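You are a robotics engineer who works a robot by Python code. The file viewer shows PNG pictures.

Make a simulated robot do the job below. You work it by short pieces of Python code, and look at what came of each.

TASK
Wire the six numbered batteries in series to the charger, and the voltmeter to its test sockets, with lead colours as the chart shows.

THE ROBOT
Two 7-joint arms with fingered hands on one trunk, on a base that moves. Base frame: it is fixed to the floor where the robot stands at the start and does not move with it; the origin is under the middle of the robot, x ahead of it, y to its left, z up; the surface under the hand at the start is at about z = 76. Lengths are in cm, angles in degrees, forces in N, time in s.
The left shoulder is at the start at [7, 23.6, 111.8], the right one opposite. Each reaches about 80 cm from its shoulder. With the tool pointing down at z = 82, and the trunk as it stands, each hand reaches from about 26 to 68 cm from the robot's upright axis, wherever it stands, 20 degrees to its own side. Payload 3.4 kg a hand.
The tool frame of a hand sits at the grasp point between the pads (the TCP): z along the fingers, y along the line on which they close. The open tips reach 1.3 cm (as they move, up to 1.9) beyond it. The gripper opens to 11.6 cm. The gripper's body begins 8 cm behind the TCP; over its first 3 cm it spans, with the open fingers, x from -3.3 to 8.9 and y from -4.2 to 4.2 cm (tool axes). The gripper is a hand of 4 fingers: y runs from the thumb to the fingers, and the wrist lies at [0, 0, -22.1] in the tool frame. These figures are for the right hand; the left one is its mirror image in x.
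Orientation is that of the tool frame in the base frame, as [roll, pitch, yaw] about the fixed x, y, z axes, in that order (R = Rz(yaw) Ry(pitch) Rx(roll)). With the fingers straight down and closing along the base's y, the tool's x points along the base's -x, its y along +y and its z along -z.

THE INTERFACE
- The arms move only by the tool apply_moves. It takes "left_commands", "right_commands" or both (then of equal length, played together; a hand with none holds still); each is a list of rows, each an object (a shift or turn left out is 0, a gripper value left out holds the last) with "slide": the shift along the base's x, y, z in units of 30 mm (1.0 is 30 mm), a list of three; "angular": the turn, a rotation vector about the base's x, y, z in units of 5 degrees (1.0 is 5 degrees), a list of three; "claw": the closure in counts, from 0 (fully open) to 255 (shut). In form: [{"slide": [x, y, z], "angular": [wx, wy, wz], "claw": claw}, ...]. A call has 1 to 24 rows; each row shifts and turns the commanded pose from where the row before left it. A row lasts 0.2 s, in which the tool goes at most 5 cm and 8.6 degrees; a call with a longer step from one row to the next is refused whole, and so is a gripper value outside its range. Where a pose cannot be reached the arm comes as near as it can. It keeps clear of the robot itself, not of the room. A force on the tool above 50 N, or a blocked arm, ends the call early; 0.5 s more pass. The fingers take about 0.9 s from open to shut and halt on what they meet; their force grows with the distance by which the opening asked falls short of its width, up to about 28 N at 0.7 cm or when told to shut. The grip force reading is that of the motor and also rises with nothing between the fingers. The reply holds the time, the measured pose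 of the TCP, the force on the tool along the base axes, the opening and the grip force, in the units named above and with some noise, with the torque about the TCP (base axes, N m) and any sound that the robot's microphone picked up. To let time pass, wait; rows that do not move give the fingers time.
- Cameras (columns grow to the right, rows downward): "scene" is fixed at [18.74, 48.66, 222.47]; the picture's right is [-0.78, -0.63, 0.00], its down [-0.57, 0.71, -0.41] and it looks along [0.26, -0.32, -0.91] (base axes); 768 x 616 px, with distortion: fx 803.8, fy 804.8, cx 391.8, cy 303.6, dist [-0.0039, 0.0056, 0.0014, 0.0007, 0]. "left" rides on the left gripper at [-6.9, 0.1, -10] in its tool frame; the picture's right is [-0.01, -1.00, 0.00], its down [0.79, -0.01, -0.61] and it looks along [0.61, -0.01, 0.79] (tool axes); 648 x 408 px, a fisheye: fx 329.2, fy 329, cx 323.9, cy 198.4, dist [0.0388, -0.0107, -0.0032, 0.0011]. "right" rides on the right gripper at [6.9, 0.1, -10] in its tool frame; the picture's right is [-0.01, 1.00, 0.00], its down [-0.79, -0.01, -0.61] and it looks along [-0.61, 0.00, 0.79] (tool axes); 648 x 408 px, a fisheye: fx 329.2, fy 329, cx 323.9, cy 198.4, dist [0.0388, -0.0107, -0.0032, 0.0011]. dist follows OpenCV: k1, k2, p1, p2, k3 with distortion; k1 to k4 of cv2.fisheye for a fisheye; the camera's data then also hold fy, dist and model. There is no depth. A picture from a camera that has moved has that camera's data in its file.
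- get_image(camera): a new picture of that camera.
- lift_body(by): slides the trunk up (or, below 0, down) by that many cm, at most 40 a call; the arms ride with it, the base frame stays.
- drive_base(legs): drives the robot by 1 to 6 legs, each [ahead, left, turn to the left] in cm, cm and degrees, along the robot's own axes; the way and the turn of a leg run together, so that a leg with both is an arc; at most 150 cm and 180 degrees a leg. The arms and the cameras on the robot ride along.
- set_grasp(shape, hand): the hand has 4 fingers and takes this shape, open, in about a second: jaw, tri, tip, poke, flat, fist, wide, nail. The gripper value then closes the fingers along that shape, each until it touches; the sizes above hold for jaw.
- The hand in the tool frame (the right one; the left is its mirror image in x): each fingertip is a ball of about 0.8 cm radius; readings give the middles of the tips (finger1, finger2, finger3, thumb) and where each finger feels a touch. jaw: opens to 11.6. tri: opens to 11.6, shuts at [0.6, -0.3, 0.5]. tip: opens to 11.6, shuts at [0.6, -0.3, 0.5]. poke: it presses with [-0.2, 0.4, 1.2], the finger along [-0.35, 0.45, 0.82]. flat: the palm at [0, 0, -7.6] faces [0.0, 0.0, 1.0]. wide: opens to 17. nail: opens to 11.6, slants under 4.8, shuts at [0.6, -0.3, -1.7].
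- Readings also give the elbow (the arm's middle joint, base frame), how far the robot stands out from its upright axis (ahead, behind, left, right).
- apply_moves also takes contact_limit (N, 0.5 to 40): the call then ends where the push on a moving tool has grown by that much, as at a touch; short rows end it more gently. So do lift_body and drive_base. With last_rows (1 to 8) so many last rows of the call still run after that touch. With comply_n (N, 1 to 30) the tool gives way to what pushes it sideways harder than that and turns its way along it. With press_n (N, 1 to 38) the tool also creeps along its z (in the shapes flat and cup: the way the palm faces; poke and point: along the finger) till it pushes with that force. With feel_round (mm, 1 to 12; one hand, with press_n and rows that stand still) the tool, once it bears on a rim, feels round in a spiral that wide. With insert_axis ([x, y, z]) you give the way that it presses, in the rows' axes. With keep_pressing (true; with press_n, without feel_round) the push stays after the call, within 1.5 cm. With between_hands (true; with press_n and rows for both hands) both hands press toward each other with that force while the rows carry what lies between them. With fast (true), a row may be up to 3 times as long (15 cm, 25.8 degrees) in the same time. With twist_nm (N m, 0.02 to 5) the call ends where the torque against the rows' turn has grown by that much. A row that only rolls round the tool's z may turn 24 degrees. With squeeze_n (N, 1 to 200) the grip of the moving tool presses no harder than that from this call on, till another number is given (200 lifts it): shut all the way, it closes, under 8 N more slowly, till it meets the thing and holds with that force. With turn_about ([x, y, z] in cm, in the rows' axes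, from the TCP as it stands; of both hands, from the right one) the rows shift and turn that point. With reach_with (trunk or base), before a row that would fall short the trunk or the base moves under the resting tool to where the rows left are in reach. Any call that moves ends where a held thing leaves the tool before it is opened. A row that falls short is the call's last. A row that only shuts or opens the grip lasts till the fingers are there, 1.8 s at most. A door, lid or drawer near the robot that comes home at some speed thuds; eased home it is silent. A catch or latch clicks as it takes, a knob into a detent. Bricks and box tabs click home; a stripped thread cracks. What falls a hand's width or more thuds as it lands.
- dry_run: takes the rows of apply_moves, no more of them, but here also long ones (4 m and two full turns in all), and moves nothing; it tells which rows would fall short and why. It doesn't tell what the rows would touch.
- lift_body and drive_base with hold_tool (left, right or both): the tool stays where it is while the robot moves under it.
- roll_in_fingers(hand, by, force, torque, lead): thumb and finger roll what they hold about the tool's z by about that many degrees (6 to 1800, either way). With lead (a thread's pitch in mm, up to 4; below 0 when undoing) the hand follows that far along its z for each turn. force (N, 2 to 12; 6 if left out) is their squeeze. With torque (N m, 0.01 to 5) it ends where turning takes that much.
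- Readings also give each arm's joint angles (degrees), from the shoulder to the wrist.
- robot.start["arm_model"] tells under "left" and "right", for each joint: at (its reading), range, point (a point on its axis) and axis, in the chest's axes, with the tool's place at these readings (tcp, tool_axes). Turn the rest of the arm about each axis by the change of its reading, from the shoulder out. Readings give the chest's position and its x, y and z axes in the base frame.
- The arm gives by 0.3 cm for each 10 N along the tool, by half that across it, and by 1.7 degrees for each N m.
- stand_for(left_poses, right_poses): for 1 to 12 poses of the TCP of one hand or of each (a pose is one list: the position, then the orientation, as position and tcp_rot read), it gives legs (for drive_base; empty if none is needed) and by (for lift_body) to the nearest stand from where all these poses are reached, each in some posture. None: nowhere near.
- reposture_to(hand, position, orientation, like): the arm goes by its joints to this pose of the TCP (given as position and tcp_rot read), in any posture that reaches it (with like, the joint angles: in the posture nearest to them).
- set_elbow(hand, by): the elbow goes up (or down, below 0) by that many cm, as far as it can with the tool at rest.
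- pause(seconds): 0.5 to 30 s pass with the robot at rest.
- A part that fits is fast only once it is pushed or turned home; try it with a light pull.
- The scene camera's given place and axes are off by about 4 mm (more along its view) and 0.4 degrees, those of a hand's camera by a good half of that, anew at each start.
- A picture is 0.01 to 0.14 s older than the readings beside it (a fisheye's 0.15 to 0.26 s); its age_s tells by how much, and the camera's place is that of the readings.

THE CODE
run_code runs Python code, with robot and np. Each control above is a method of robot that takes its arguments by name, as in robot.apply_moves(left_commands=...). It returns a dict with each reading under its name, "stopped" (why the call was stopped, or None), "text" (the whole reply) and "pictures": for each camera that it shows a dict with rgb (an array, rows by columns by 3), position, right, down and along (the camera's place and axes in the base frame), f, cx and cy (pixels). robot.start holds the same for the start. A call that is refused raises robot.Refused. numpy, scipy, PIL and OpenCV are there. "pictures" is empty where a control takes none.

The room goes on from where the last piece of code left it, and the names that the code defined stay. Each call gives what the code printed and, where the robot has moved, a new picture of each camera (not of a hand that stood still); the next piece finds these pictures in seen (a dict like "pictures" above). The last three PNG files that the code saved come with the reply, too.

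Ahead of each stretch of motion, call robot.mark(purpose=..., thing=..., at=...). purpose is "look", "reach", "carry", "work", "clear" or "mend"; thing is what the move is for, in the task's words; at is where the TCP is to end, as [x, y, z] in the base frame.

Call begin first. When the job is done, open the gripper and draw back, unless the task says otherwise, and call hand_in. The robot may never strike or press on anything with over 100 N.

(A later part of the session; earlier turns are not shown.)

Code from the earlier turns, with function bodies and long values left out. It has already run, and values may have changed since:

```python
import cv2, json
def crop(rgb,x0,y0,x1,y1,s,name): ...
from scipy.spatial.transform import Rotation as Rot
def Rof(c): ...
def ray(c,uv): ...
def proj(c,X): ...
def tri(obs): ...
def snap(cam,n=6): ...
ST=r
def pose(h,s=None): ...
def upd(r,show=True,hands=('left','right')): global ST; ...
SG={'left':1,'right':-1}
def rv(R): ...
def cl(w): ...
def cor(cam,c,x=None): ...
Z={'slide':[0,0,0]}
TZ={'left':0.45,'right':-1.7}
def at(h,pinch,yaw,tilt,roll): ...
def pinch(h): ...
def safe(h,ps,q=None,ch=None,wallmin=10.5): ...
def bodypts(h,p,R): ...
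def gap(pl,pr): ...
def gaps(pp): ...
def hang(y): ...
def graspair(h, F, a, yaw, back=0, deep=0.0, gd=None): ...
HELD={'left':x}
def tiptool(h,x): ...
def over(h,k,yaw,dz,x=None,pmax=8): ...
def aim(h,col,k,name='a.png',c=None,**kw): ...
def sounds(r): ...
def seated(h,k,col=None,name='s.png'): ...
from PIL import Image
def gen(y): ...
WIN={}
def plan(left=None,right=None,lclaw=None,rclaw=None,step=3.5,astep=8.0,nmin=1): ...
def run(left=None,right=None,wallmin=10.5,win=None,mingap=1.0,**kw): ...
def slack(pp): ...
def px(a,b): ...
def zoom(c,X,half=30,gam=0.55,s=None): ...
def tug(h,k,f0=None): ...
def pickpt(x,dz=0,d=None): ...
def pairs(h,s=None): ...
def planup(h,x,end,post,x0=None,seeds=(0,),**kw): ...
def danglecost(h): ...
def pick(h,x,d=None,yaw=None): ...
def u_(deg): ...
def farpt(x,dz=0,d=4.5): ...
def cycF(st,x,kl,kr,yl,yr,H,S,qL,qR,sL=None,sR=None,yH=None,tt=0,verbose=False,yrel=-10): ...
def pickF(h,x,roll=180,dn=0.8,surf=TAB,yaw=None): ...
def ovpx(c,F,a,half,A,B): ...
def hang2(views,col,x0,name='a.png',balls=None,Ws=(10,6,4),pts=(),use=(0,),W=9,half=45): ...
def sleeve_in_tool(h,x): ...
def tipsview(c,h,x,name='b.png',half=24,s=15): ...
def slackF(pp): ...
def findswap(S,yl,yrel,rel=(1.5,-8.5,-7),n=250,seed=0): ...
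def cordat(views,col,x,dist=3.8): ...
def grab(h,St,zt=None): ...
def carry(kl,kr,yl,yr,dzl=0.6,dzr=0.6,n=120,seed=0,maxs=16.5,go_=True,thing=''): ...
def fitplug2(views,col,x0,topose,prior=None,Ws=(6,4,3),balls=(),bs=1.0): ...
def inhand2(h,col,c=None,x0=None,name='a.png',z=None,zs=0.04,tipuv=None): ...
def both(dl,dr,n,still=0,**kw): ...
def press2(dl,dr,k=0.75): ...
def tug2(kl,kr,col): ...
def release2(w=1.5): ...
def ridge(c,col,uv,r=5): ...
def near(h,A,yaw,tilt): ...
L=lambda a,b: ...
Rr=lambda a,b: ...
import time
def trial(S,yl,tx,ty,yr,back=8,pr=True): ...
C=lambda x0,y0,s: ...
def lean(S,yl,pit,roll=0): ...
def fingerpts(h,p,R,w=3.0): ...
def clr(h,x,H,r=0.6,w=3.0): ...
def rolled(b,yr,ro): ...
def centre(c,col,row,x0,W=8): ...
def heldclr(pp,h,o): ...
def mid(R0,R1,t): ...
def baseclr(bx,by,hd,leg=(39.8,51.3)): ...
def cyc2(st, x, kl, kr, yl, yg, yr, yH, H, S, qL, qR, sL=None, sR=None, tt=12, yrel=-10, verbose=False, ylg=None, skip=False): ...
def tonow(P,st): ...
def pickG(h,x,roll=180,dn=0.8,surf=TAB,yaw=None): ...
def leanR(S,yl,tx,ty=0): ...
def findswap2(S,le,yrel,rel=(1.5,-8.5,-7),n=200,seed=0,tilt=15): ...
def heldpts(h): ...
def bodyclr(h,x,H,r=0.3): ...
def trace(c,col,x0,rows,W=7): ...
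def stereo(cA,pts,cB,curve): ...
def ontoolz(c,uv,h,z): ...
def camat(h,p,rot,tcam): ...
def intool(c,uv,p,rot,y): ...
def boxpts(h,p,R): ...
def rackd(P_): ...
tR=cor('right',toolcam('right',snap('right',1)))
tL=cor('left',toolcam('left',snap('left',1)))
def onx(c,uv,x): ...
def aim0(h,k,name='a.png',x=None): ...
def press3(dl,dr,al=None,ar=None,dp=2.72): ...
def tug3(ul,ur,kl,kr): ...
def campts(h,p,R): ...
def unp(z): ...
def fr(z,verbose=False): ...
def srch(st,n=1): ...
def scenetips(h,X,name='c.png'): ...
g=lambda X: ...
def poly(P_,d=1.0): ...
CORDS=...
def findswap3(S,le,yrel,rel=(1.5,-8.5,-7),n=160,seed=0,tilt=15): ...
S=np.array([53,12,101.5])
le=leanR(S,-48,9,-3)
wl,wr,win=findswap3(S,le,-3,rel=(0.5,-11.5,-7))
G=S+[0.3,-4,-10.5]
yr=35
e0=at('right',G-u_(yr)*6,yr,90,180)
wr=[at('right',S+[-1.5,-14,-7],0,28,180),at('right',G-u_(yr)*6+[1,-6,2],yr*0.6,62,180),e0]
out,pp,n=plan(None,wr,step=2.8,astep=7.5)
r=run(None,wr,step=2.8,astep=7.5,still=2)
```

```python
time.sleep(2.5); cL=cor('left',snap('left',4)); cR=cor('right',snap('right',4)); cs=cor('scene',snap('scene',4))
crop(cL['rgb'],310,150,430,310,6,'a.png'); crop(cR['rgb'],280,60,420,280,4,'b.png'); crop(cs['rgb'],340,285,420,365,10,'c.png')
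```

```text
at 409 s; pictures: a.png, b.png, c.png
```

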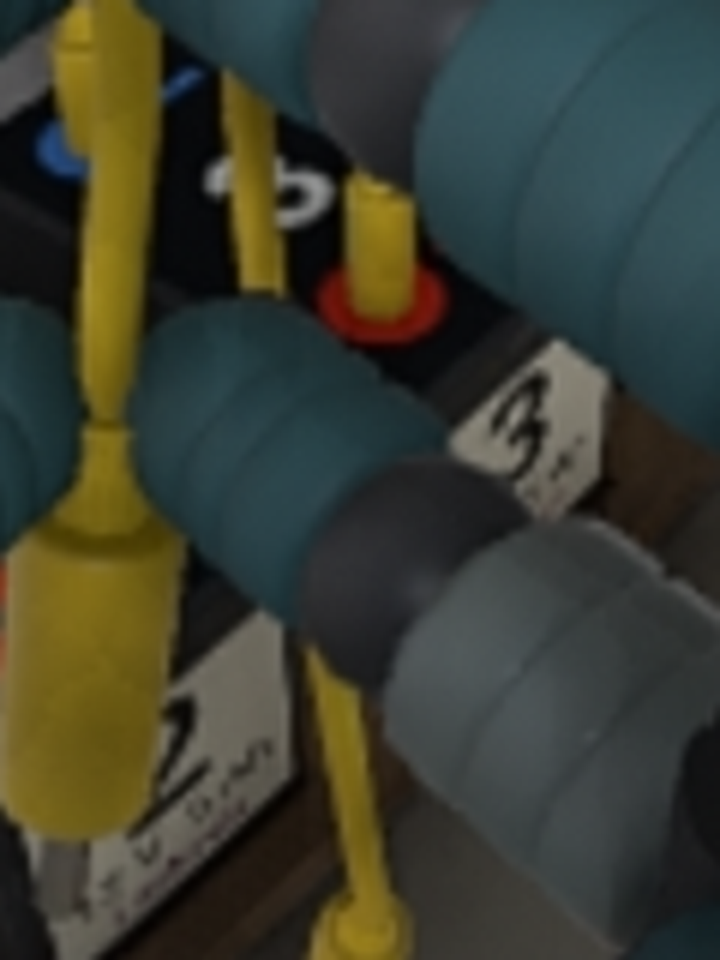

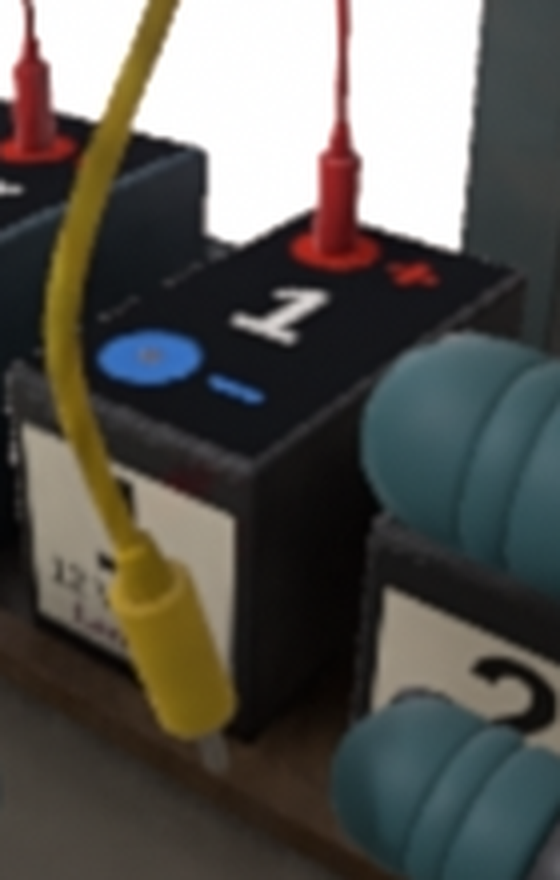

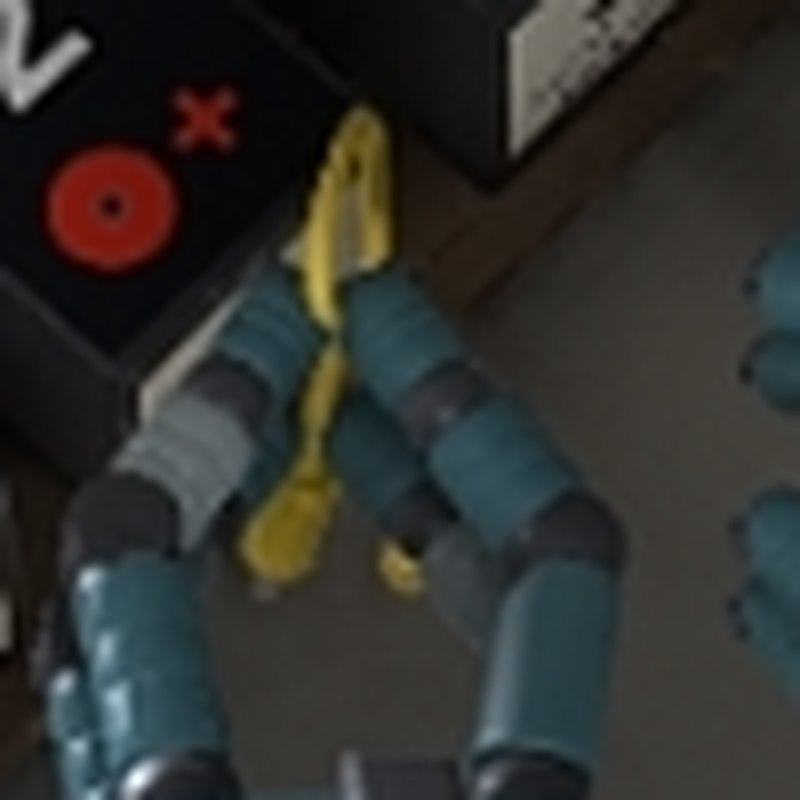

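```python
time.sleep(2.5); cL=cor('left',snap('left',4)); cR=cor('right',snap('right',4))
Xr,res=tri([(cL,C(310,150,6)(360,945)),(cR,C(280,60,4)(150,590))]); print(Xr,res)
x2=hang2([cR,cL],'y',[*(Xr+[0.5,-0.7,-2.6]),11,-15],W=12); St=sleeve_in_tool('right',x2)
p_,R_=pose('right'); u=proj(cR,hang(x2)[0]-hang(x2)[1]*3.9); cr_=trace(cR,'y',u[0],range(int(u[1]),40,-4)); u=proj(cL,hang(x2)[0]-hang(x2)[1]*4.2); cl2=trace(cL,'y',u[0],range(int(u[1]),262,-5),5)
P3=stereo(cL,cl2,cR,cr_); print(P3.round(2)); print(((P3[:,:3]-p_)@R_).round(2))
```

```text
[53.76  8.59 88.1 ] [0.16251133005269958, 0.16251133005270843]
hanging face [54.29  8.02 85.8 ] lean [13.1 -8.5] sleeve [53.5   8.53 89.22] n [38, 40] rms 0.65 ['rear -0.2 q 0.23 pin [0.  0.2] q 1.5']
right sleeve in tool [-3.8  -0.52  4.53] upper pair: cord line at [-0.15 -1.47  4.13]
[[53.29  8.91 90.42  0.  ]
 [53.15  9.17 91.59  0.  ]
 [53.13  9.27 92.39  0.  ]
 [53.19  9.25 92.91  0.  ]
 [53.28  9.2  93.36  0.  ]
 [53.39  9.12 93.74  0.  ]
 [53.51  9.05 94.1   0.  ]]
[[-2.6  -0.96  4.58]
 [-1.43 -1.26  4.6 ]
 [-0.63 -1.36  4.64]
 [-0.12 -1.3   4.67]
 [ 0.34 -1.21  4.72]
 [ 0.72 -1.09  4.76]
 [ 1.08 -0.96  4.81]]
at 409 s; pictures: a.png
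```

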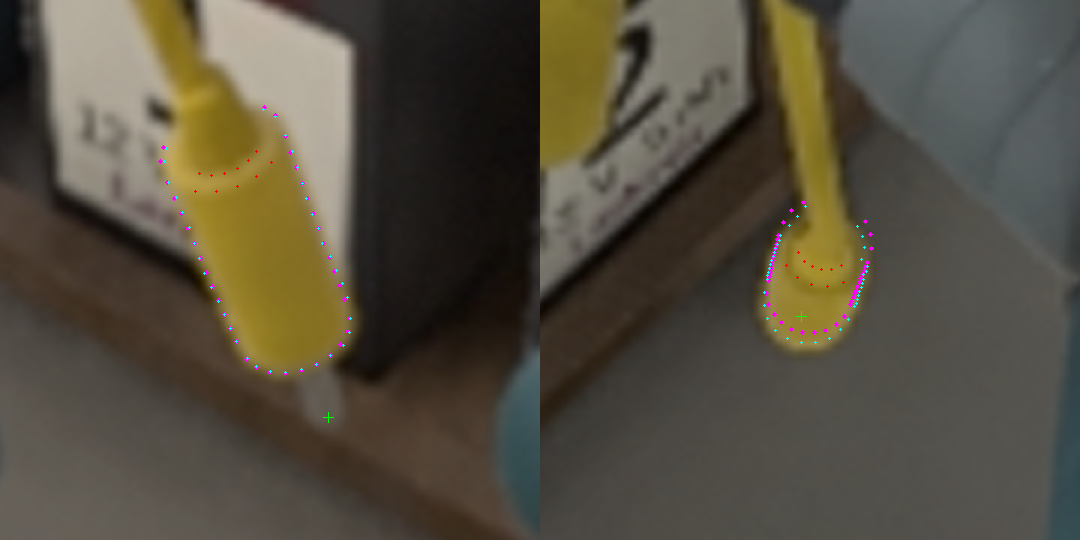

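```python
Sw=p_+R_@np.array([-3.9,-0.6,4.58]); bt=np.array([-3.8,0.65,-0.1]); bb=R_@bt/np.linalg.norm(bt); Hp=heldpts('left')
e0=graspair('right',Sw+bb*3.55,bb,33,back=3); e1=graspair('right',Sw+bb*3.55,bb,33,back=0.1)
print(gap(pose('left'),e1),clr('right',e1,Hp))
r=run(None,[e0,e1],step=1.8,astep=5,still=2); time.sleep(1)
cL=cor('left',snap('left',4)); cR=cor('right',snap('right',4))
x2=hang2([cR],'y',x2,W=12); St=sleeve_in_tool('right',x2); tipsview(cR,'right',x2,half=70,s=6)
p_,R_=pose('right'); crop(cL['rgb'],320,220,440,350,7,'c.png')
```

```text
4.360177759027143 3.8
 right q [ 13  26 -42  95 -37   4 146] elb [  9. -16.  96.] elb zmin 96 wall(elb,wrist) 21.7 35.6 wrist zmin 92 margin 22 err 0.0 dq 3
 rows 4 hand gap 4.4
t 411.3 stopped: None
  right p [54.96, 9.81, 90.99] rot [97.1, -80.2, 115.7] F [0.7, 0.3, 0.7] T [-0.02, 0.05, -0.02] w 3.04 gf 0.0
     q [12.4, 25.9, -41.3, 94.3, -35.9, 4.4, 143.6] elb [8.99, -15.37, 95.69] tips [[1.95, 2.35, -1.73], [-1.91, 2.3, -1.77], [-1.85, -2.29, -1.64], [1.86, -2.33, -1.69]]
    left_mean force: [-0.06, 0.51, 0.05]
    left_touch: [-, [1.95, 0.17, 0.31], [1.88, -0.4, 0.24], -]
    right_mean force: [0.11, 0.33, -0.21]
    right joints allow a turn about the tool's z of: [130.0, -350.0]
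    stands out: [57.2, 26.3, 48.7, 41.4]
    chest position: [0.71, 20.11, 120.06]
hanging face [53.89  8.29 85.94] lean [12.4 -7. ] sleeve [53.13  8.71 89.38] n [40] rms 0.39 ['rear 0.0 q 0.09 pin [0. 0.] q 1.4']
right sleeve in tool [-1.62 -0.34 -2.1 ] upper pair: cord line at [ 2.14 -0.53 -2.61]
at 411 s; pictures: scene, right, a.png, b.png, c.png
```

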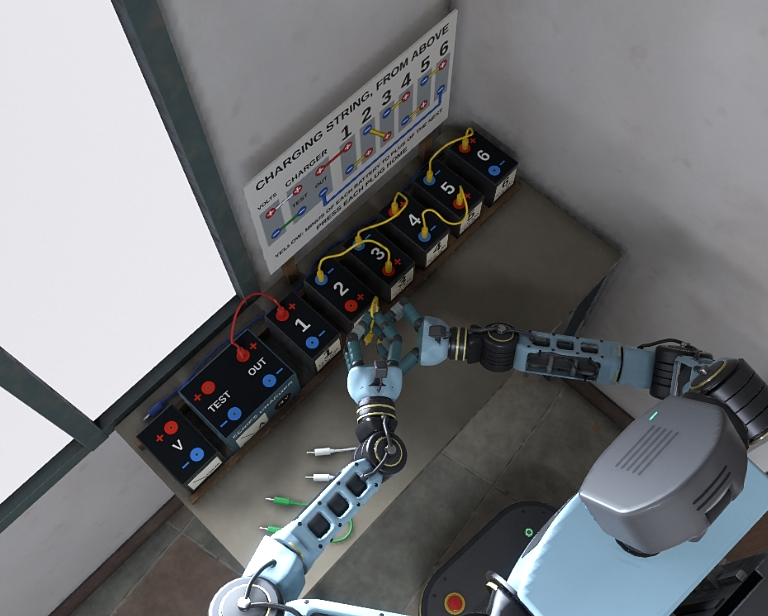

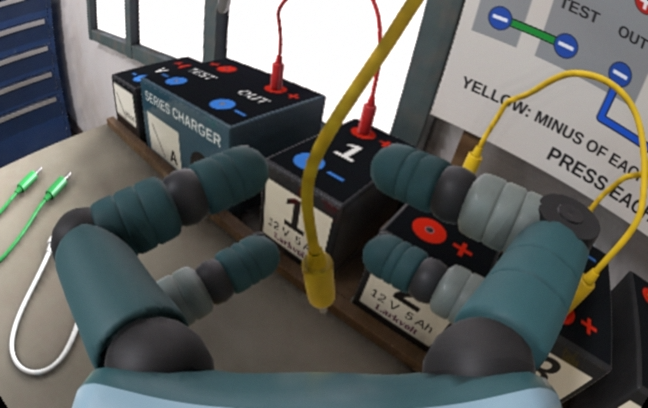

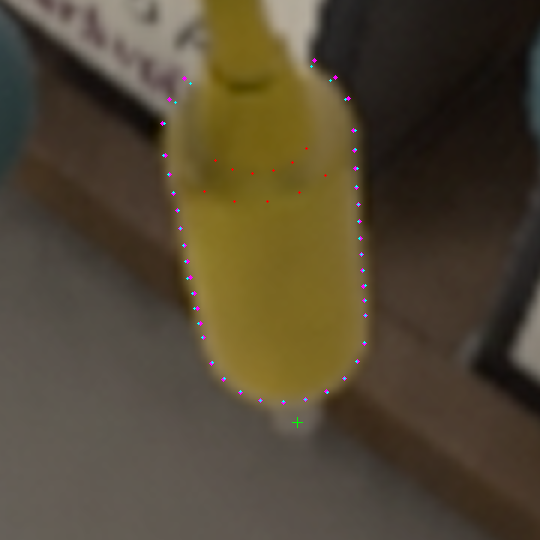

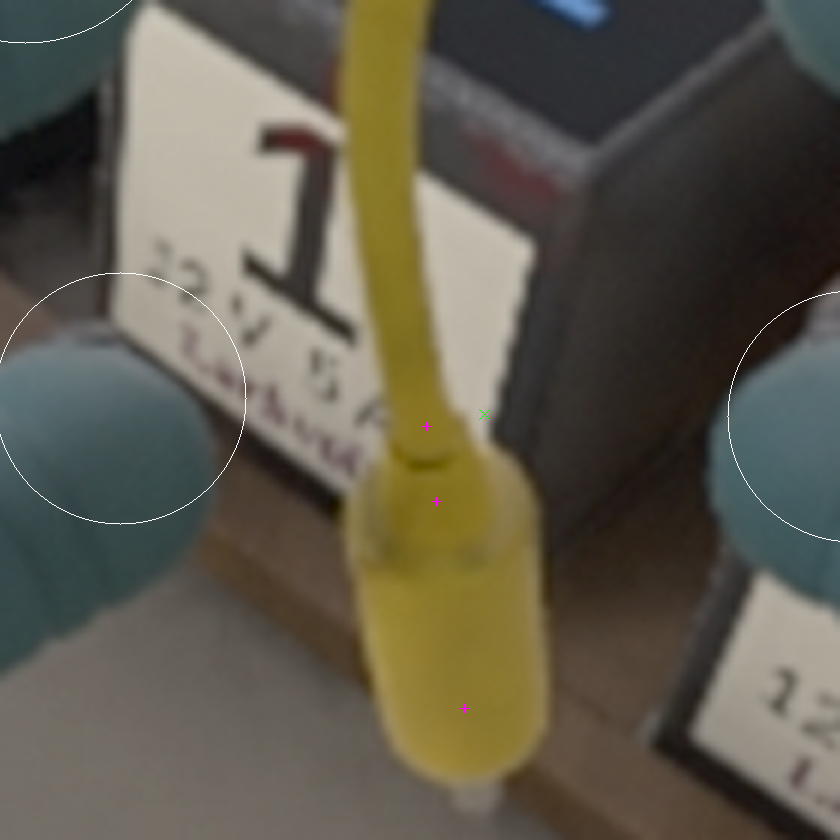

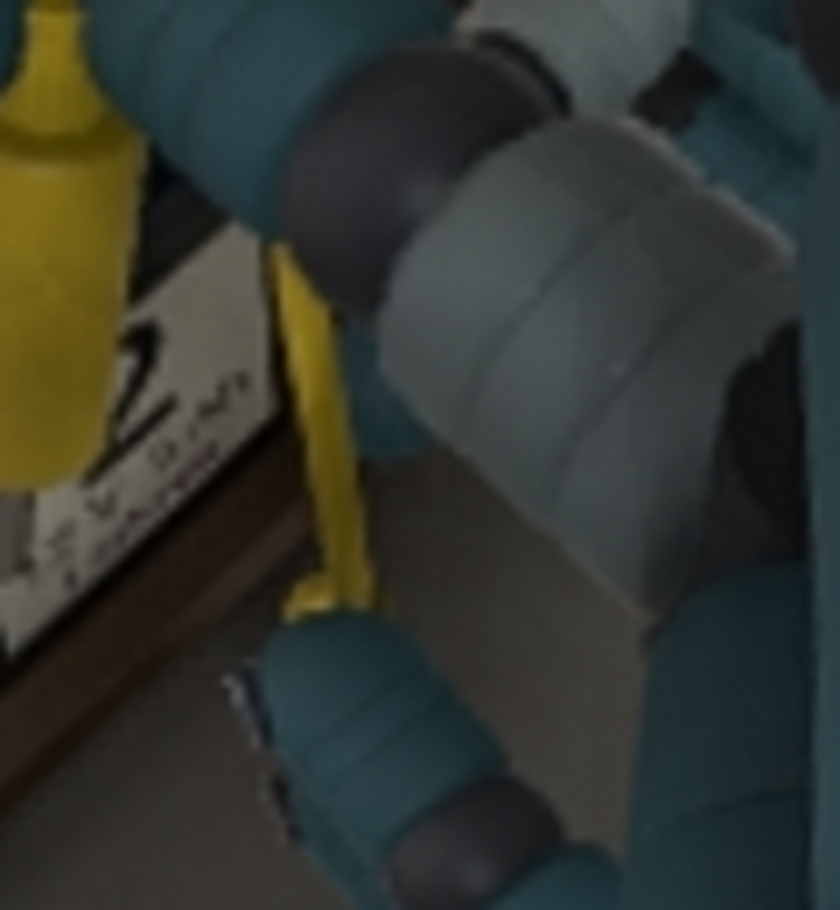

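```python
def campose(h,cw,tcam):
    R=Rof(cw).T@Rof(tcam); return cw['position']-R@tcam['position'],R
def cordtool(h,cH,cO,col,uH,rowsH,uO,rowsO):
    tcm=tR if h=='right' else tL; p,R=campose(h,cH,tcm); a_=trace(cH,col,uH,rowsH); b_=trace(cO,col,uO,rowsO,5); P3=stereo(cO,b_,cH,a_); return np.c_[(P3[:,:3]-p)@R,P3[:,3]]
cL=cor('left',snap('left',8)); cR=cor('right',snap('right',8))
T=cordtool('right',cR,cL,'y',312,range(246,80,-4),369.5,range(300,262,-5)); print(T.round(2))
us=proj(cR,hang(x2)[0]-hang(x2)[1]*3.55); print(us)
d=ray(tR,np.array([314.3,253.5])); 
for z in (-1.6,-1.8,-2.0): print(tR['position']+d*(z-tR['position'][2])/d[2])
im,_,fw=zoom(cR,hang(x2)[0]-hang(x2)[1]*3.55,half=30,s=12); cv2.drawMarker(im,tuple(int(v) for v in fw([314.3,253.5])),(255,0,255),0,10,1); Image.fromarray(im).save('a.png')
```

```text
[[-0.52 -0.35 -1.41  0.  ]
 [ 0.56 -0.39 -1.42  0.  ]
 [ 1.3  -0.31 -1.4   0.  ]
 [ 1.82 -0.17 -1.36  0.  ]
 [ 2.27 -0.01 -1.32  0.  ]
 [ 2.7   0.15 -1.27  0.  ]
 [ 3.01  0.34 -1.22  0.  ]
 [ 3.34  0.54 -1.19  0.  ]]
[314.64 248.63]
[-1.88 -0.19 -1.6 ]
[-1.66 -0.18 -1.8 ]
[-1.45 -0.17 -2.  ]
at 411 s; pictures: a.png
```

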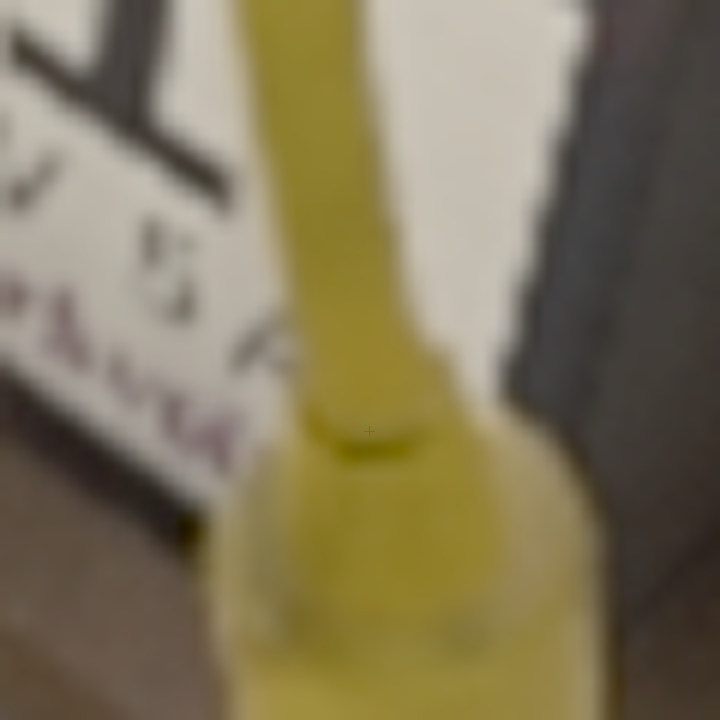

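```python
def othertips(h,cH,cO,name='c.png',half=50,s=8):
    p,R=campose(h,cH,tR if h=='right' else tL); im,_,fw=zoom(cO,p+R@[0,0,TZ[h]],half=half,gam=0.55,s=s); g=lambda X:tuple(int(round(v)) for v in fw(proj(cO,X)))
    for t in np.array(ST[h+'_fingertips']):
        X=p+R@t; cv2.circle(im,g(X),int(0.8*cO['f']/np.linalg.norm(X-cO['position'])*s),(0,255,255) if t[0]*SG[h]<0 else (255,0,255),1)
    for z in (-0.5,0,0.5):
        cv2.drawMarker(im,g(p+R@[1.9*SG[h],-0.2,TZ[h]+z]),(255,0,255),0,8,1); cv2.drawMarker(im,g(p+R@[-1.9*SG[h],-0.2,TZ[h]+z]),(0,255,255),1,8,1)
    Image.fromarray(im).save(name)
othertips('right',cR,cL,half=60,s=8)
```

```text
at 411 s; pictures: c.png
```

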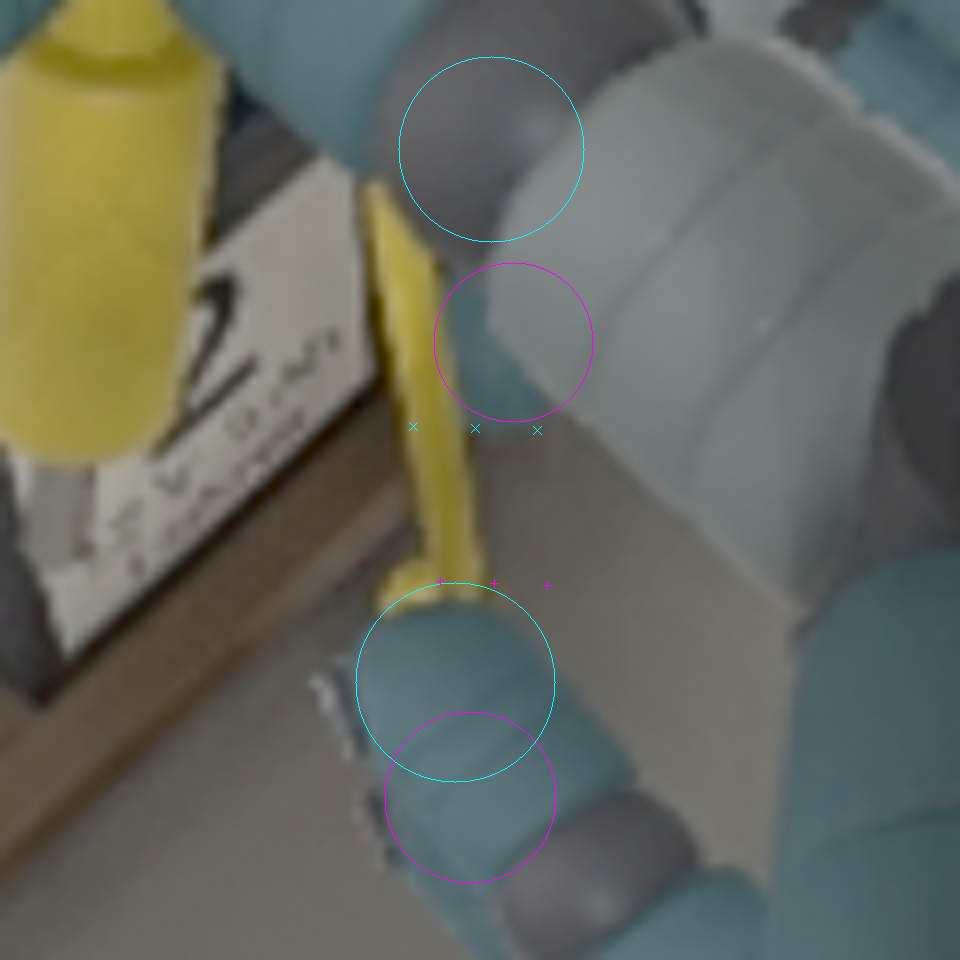

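```python
r=grab('right',[-1.98,-0.22,-1.42],zt=-1.72)
HELD['right'],tc=inhand2('right','y',x0=[3.5,0,-1.72,0,6],name='a.png'); HELD['left'],tc=inhand2('left','y',x0=HELD['left'])
```

```text
moved [ 0.14  0.33 -0.12] (1.56, 1.72) [None, [-1.92, 0.34, -1.57], [-1.96, -0.25, -1.61], None] [[1.92, 0.92, -1.66], [-1.92, 0.8, -1.62], [-1.94, -0.76, -1.72], [1.88, -0.8, -1.72]] []
right in hand: d 3.46 y 0.05 z -1.59 yaw -1.1 pitch 8.1 tip [-6.9  -0.05 -0.87] n 27 rms 0.22 bias 0.61 rear shift 0.2 q 0.53 pin off [-0.25  1.25] q 1.4
left in hand: d 3.42 y -0.18 z 0.32 yaw 3.0 pitch -5.3 tip [ 6.9   0.08 -0.15] n 31 rms 0.13 bias 0.28 rear shift -1.6 q 0.31 pin off [-0.25  0.25] q 1.7
at 414 s; pictures: scene, right
```

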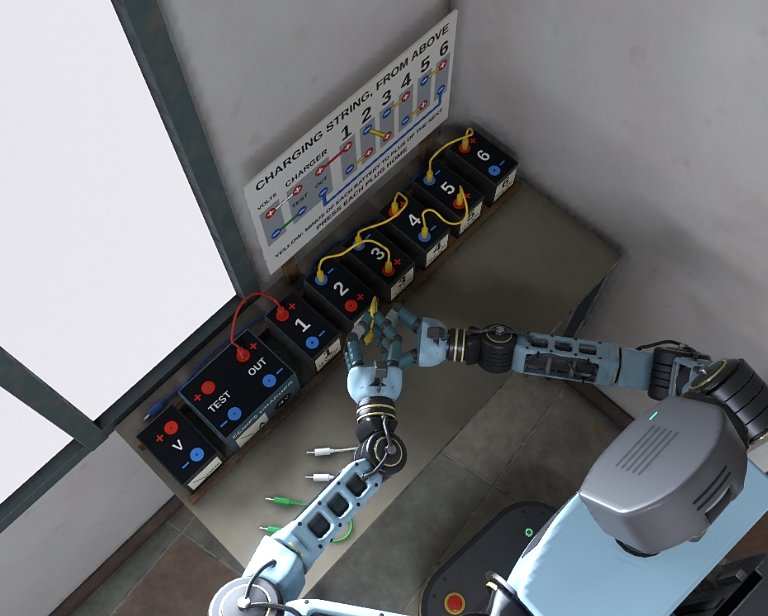

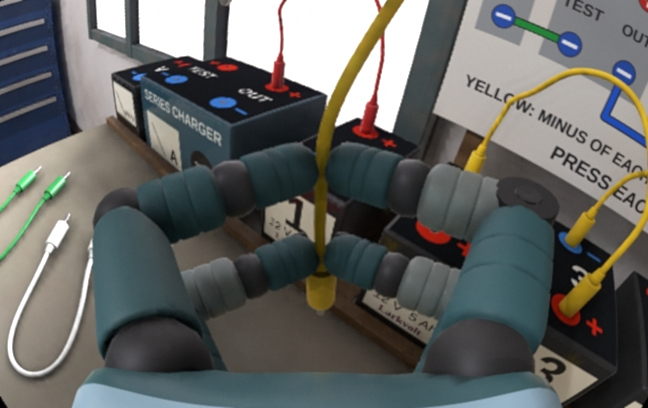

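```python
def carry2(kl,kr,yl,yr,pml=6,pmr=6,vr=((1.5,-3,3.4),),go_=False,thing='',winl=0.1,ul=(0,2,2.5)):
    eL=over('left',kl,yl,0.6,pmax=pml); eR=over('right',kr,yr,0.6,pmax=pmr); pR,RR=pose('right'); pL,RL=pose('left')
    Wr=[(pR+v,mid(RR,eR[1],0.4*(i+1)/len(vr))) for i,v in enumerate(np.array(vr))]+[(eR[0]+[0,0,1.8],eR[1]),eR]
    Wl=[((pL+eL[0])/2+ul,mid(RL,eL[1],0.5)),(eL[0]+[0,0,2],eL[1]),eL]; win={'left':(winl,1)}
    WIN.update(win); out,pp,n=plan(Wl,Wr,step=2.3,astep=5.5); WIN.clear()
    T=np.array([x[0]+x[1]@tiptool('right',HELD['right']) for x in pp['right']]); T2=np.array([x[0]+x[1]@tiptool('left',HELD['left']) for x in pp['left']])
    print(n,'gap',gaps(pp).round(1),'\nslack',slack(pp).round(1),'\nheld',heldclr(pp,'left','right'),'\ntips',[round(rackd(t[None]),1) for t in T],[round(rackd(t[None]),1) for t in T2])
    print('cords',[min(clr(h,x,CORDS,0.5,w=0.2) for x in pp[h]) for h in pp],'fingers to rack',[round(min(rackd(q[None])-r_ for q,r_ in zip(*fingerpts(h,e[0]-[0,0,2.5],e[1],0.2))),1) for h,e in (('left',eL),('right',eR))])
    if not go_: safe('left',pp['left']); safe('right',pp['right']); return
    robot.mark(purpose='carry',thing=thing,at=eL[0].round(1).tolist())
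    return run(Wl,Wr,win=win,step=2.3,astep=5.5,still=3,mingap=0.3)
carry2('1-','2+',-33,20,pml=5,vr=((2.5,-2.5,3.8),),ul=(0,1.5,1))
```

```text
9 gap [4.2 4.4 2.2 0.9 1.1 1.1 1.4 1.3 1.1 1.1] 
slack [12.8 11.1  9.8  9.4  9.7  9.8  9.8 10.  10.4 10.4] 
held [3.8 3.3 4.  5.  5.5 5.5 5.7 5.8 5.8 5.9] 
tips [6.9, 6.3, 5.8, 5.6, 4.5, 3.4, 2.7, 2.5, 2.3, 0.6] [14.7, 13.1, 11.5, 9.9, 8.3, 6.6, 5.0, 3.8, 2.5, 0.6]
cords [6.1, 0.4] fingers to rack [np.float64(0.2), np.float64(2.3)]
 left q [  64   33 -109   84  -61  -53 -127] elb [ 35.  51. 109.] elb zmin 109 wall(elb,wrist) 94.0 71.8 wrist zmin 91 margin 14 err 0.0 dq 6
 right q [ 34  22 -52  80 -24 -13 153] elb [ 18. -15.  99.] elb zmin 96 wall(elb,wrist) 22.4 40.6 wrist zmin 91 margin 19 err 0.0 dq 5
at 414 s; pictures: none, as the robot has not moved
```

```python
r=carry2('1-','2+',-35,17,pml=5,vr=((2.5,-2.8,3.8),),ul=(0,2,1.5),go_=True,thing='yellow lead to battery 1 minus and battery 2 plus')
print(pairs('left'),pairs('right'))
dl,al=aim('left','y','1-','a.png'); dr,ar=aim('right','y','2+','b.png')
```

```text
9 gap [4.2 4.6 2.6 1.7 1.9 1.6 1.6 1.5 1.2 1.2] 
slack [12.8 11.3 10.3 10.1 10.6 10.4 10.3 10.2 10.4 10.4] 
held [3.8 3.5 4.4 5.6 6.1 5.8 5.7 5.7 5.5 5.5] 
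tips [6.9, 6.3, 5.8, 5.6, 4.6, 3.5, 2.7, 2.5, 2.3, 0.6] [14.7, 13.2, 11.6, 10.1, 8.4, 6.8, 5.2, 3.9, 2.6, 0.6]
cords [6.0, 0.6] fingers to rack [np.float64(0.2), np.float64(2.3)]
 left q [  64   34 -109   83  -64  -51 -124] elb [ 35.  51. 109.] elb zmin 109 wall(elb,wrist) 94.3 71.8 wrist zmin 91 margin 14 err 0.0 dq 6
 right q [ 32  20 -50  81 -26 -16 152] elb [ 17. -14.  98.] elb zmin 96 wall(elb,wrist) 22.6 40.7 wrist zmin 91 margin 20 err 0.0 dq 5
 rows 9 hand gap 1.2
t 416.3 stopped: None
  left p [63.98, 16.59, 92.3] rot [-28.2, 83.9, -63.2] F [-0.2, 1.2, 0.0] T [0.0, 0.01, -0.01] w 0.0 gf 14.9
     q [64.1, 33.4, -109.5, 82.8, -64.3, -52.0, -124.3] elb [34.54, 51.07, 108.27] tips [[-1.98, 0.7, 0.56], [1.92, 0.77, 0.44], [1.83, -1.0, 0.38], [-1.87, -0.85, 0.55]]
  right p [65.15, 6.46, 92.33] rot [173.4, -82.0, 23.6] F [0.5, -0.1, 0.8] T [0.02, -0.01, 0.03] w 0.03 gf 15.1
     q [29.5, 18.6, -47.0, 80.8, -23.9, -14.6, 147.1] elb [16.77, -13.65, 97.85] tips [[1.92, 0.92, -1.66], [-1.92, 0.8, -1.62], [-1.94, -0.76, -1.72], [1.88, -0.8, -1.72]]
    left_mean force: [0.14, 0.15, -0.43]
    left_touch: [-, [2.0, 0.19, 0.3], [1.92, -0.36, 0.29], -]
    right_mean force: [0.25, -0.32, -0.08]
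    right_touch: [-, [-1.86, 0.29, -1.64], [-1.88, -0.33, -1.66], -]
    left joints allow a turn about the tool's z of: [60.0, -300.0]
    right joints allow a turn about the tool's z of: [120.0, -360.0]
    stands out: [66.2, 26.3, 43.8, 38.0]
    chest position: [0.79, 20.32, 120.07]
(1.77, 1.55) (1.56, 1.72)
left in hand: d 3.39 y -0.21 z 0.30 yaw 3.6 pitch -6.3 tip [ 6.85  0.11 -0.25] n 31 rms 0.14 bias 0.08 rear shift -1.4 q 0.23 pin off [ 0.25 -1.  ] q 1.6
tip [64.14 16.31 85.53] axis [-0.01  0.02 -1.  ] socket seen (array([64.21, 16.14, 85.02]), 1.2, 0.97) map [64.24 16.12 85.02] => socket-tip [ 0.07 -0.18 -0.51]
right in hand: d 3.35 y 0.06 z -1.65 yaw -1.4 pitch 9.0 tip [-6.79 -0.06 -0.87] n 25 rms 0.13 bias 0.59 rear shift -1.0 q 0.42 pin off [0.75 4.  ] q 1.3
tip [63.32  5.93 85.56] axis [ 0.01  0.01 -1.  ] socket seen (array([63.36,  5.78, 85.01]), 1.2, 0.81) map [63.43  5.93 85.01] => socket-tip [ 0.04 -0.14 -0.54]
at 416 s; pictures: scene, right, left, a.png, b.png
```

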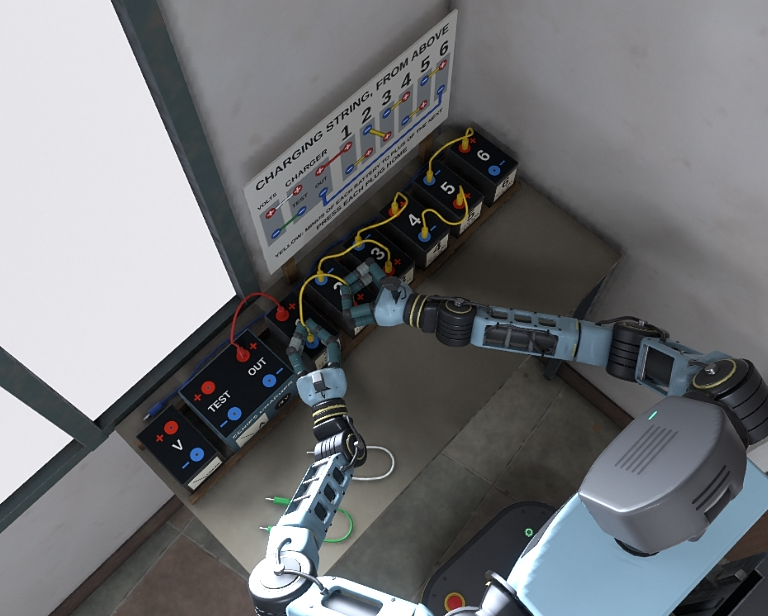

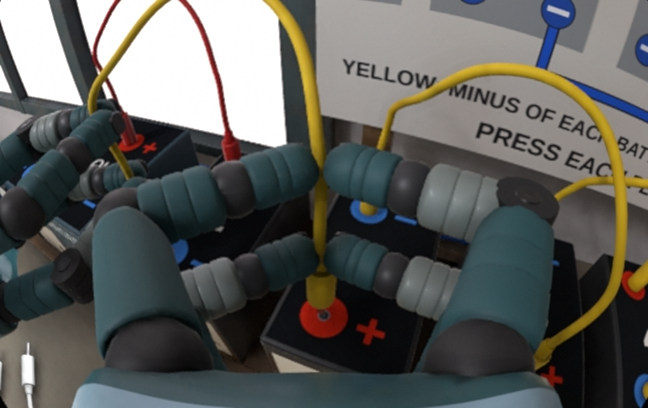

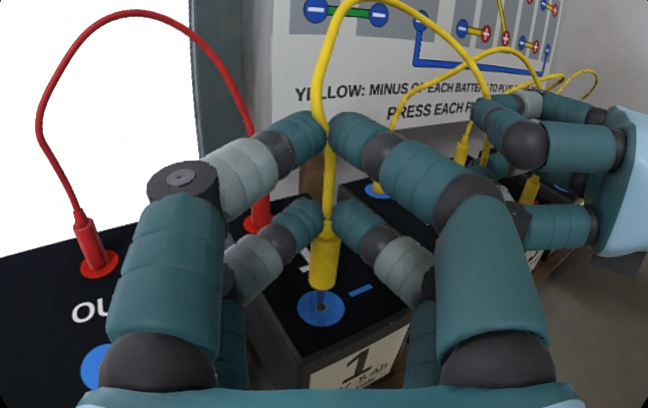

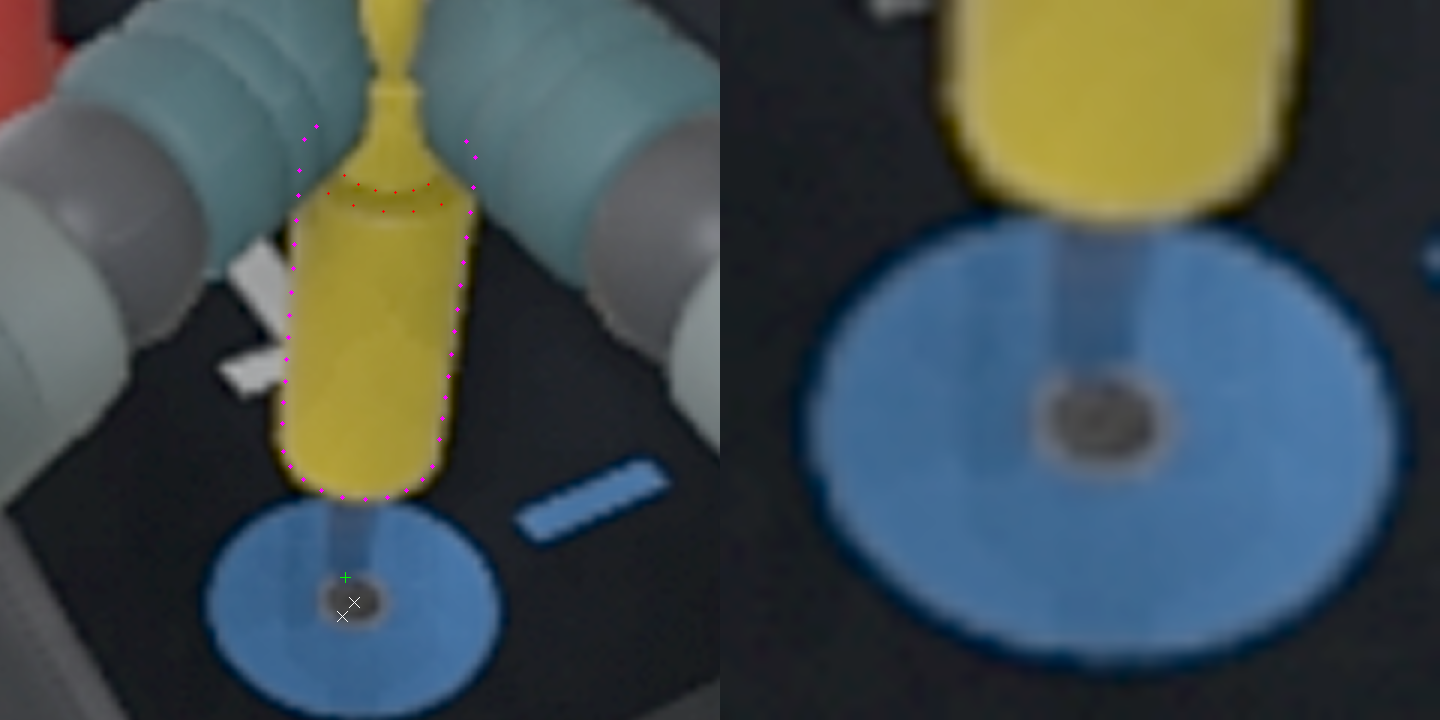

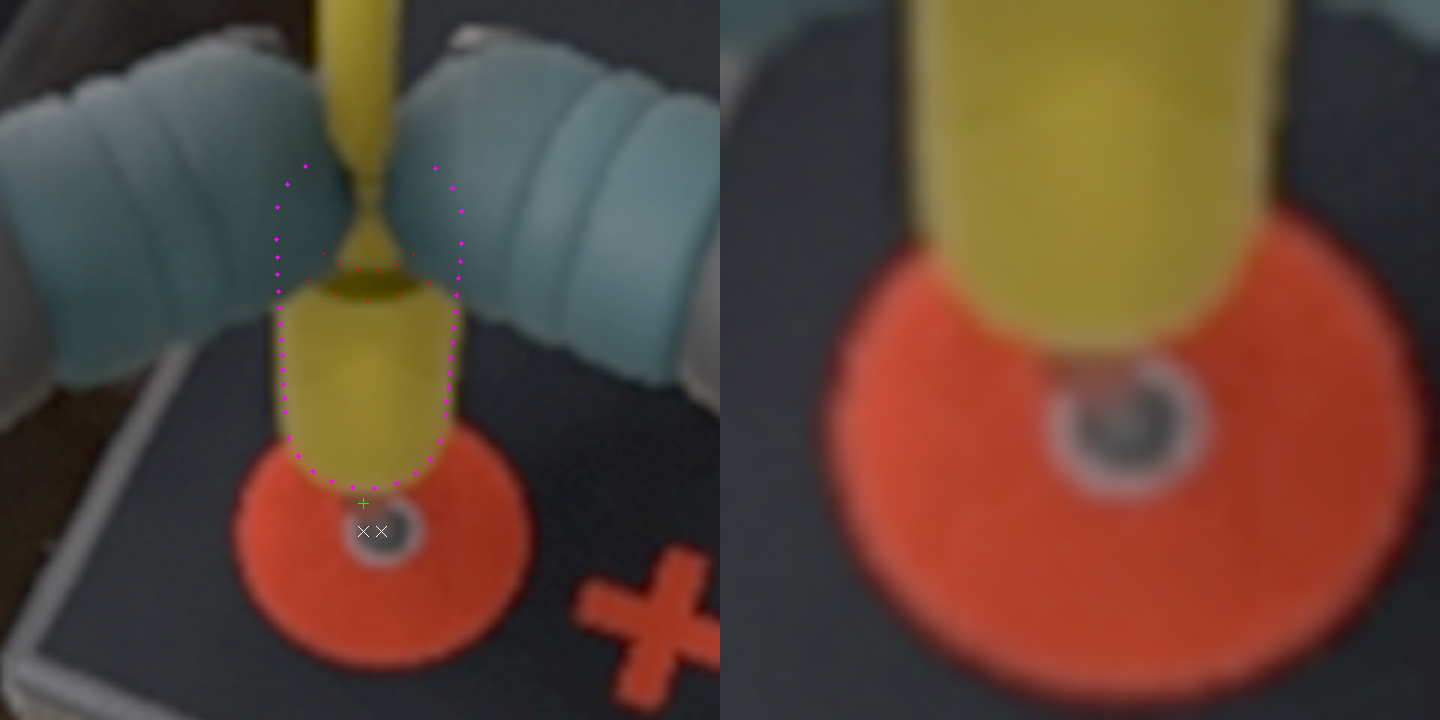

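```python
robot.mark(purpose='work',thing='press the yellow plugs into 1 minus and 2 plus',at=(pose('left')[0]+dl-[0,0,1.6]).round(1).tolist())
r=press3(dl*[0.9,0.85,1],dr*[1,0.9,1])
```

```text
press: z 89.95 89.81 F [1.0, 1.0, 20.6] [3.6, -2.0, 21.4] [-0.04, -0.13, -0.01] [-0.19, 0.3, 0.07] ['heard: snap, snap'] None (1.77, 1.55) (1.56, 1.72)
at 419 s; pictures: scene, right, left
```

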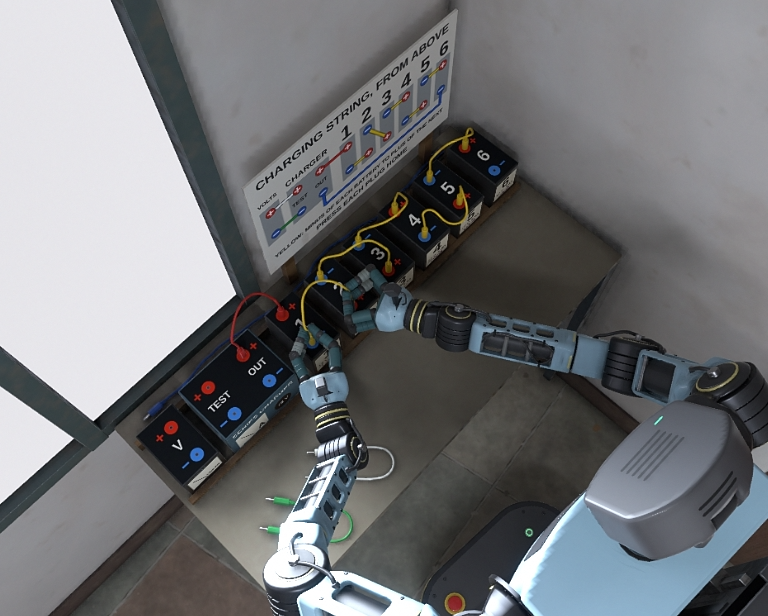

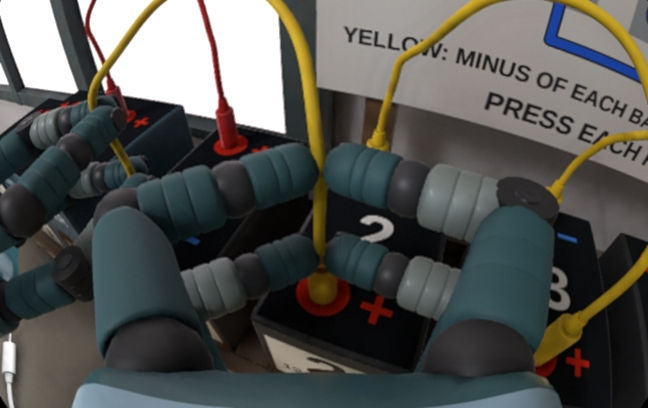

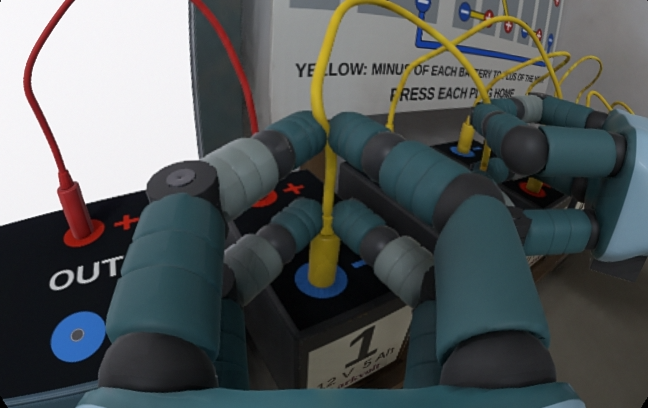

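```python
r=tug3(1.45,1.45,'1-','2+'); print(seated('left','1-','y','s.png'),seated('right','2+','y','t.png'))
```

```text
light pull [0.45, 1.84, -2.11] [0.29, -0.35, -3.69] [] [64.07, 16.29, 90.37] [65.14, 6.5, 90.11]
1- gap under the plug 0.06 cm n 32
2+ gap under the plug -0.06 cm n 25
0.058016207466796706 -0.06352119848800533
at 420 s; pictures: scene, left, a.png, s.png, t.png
```

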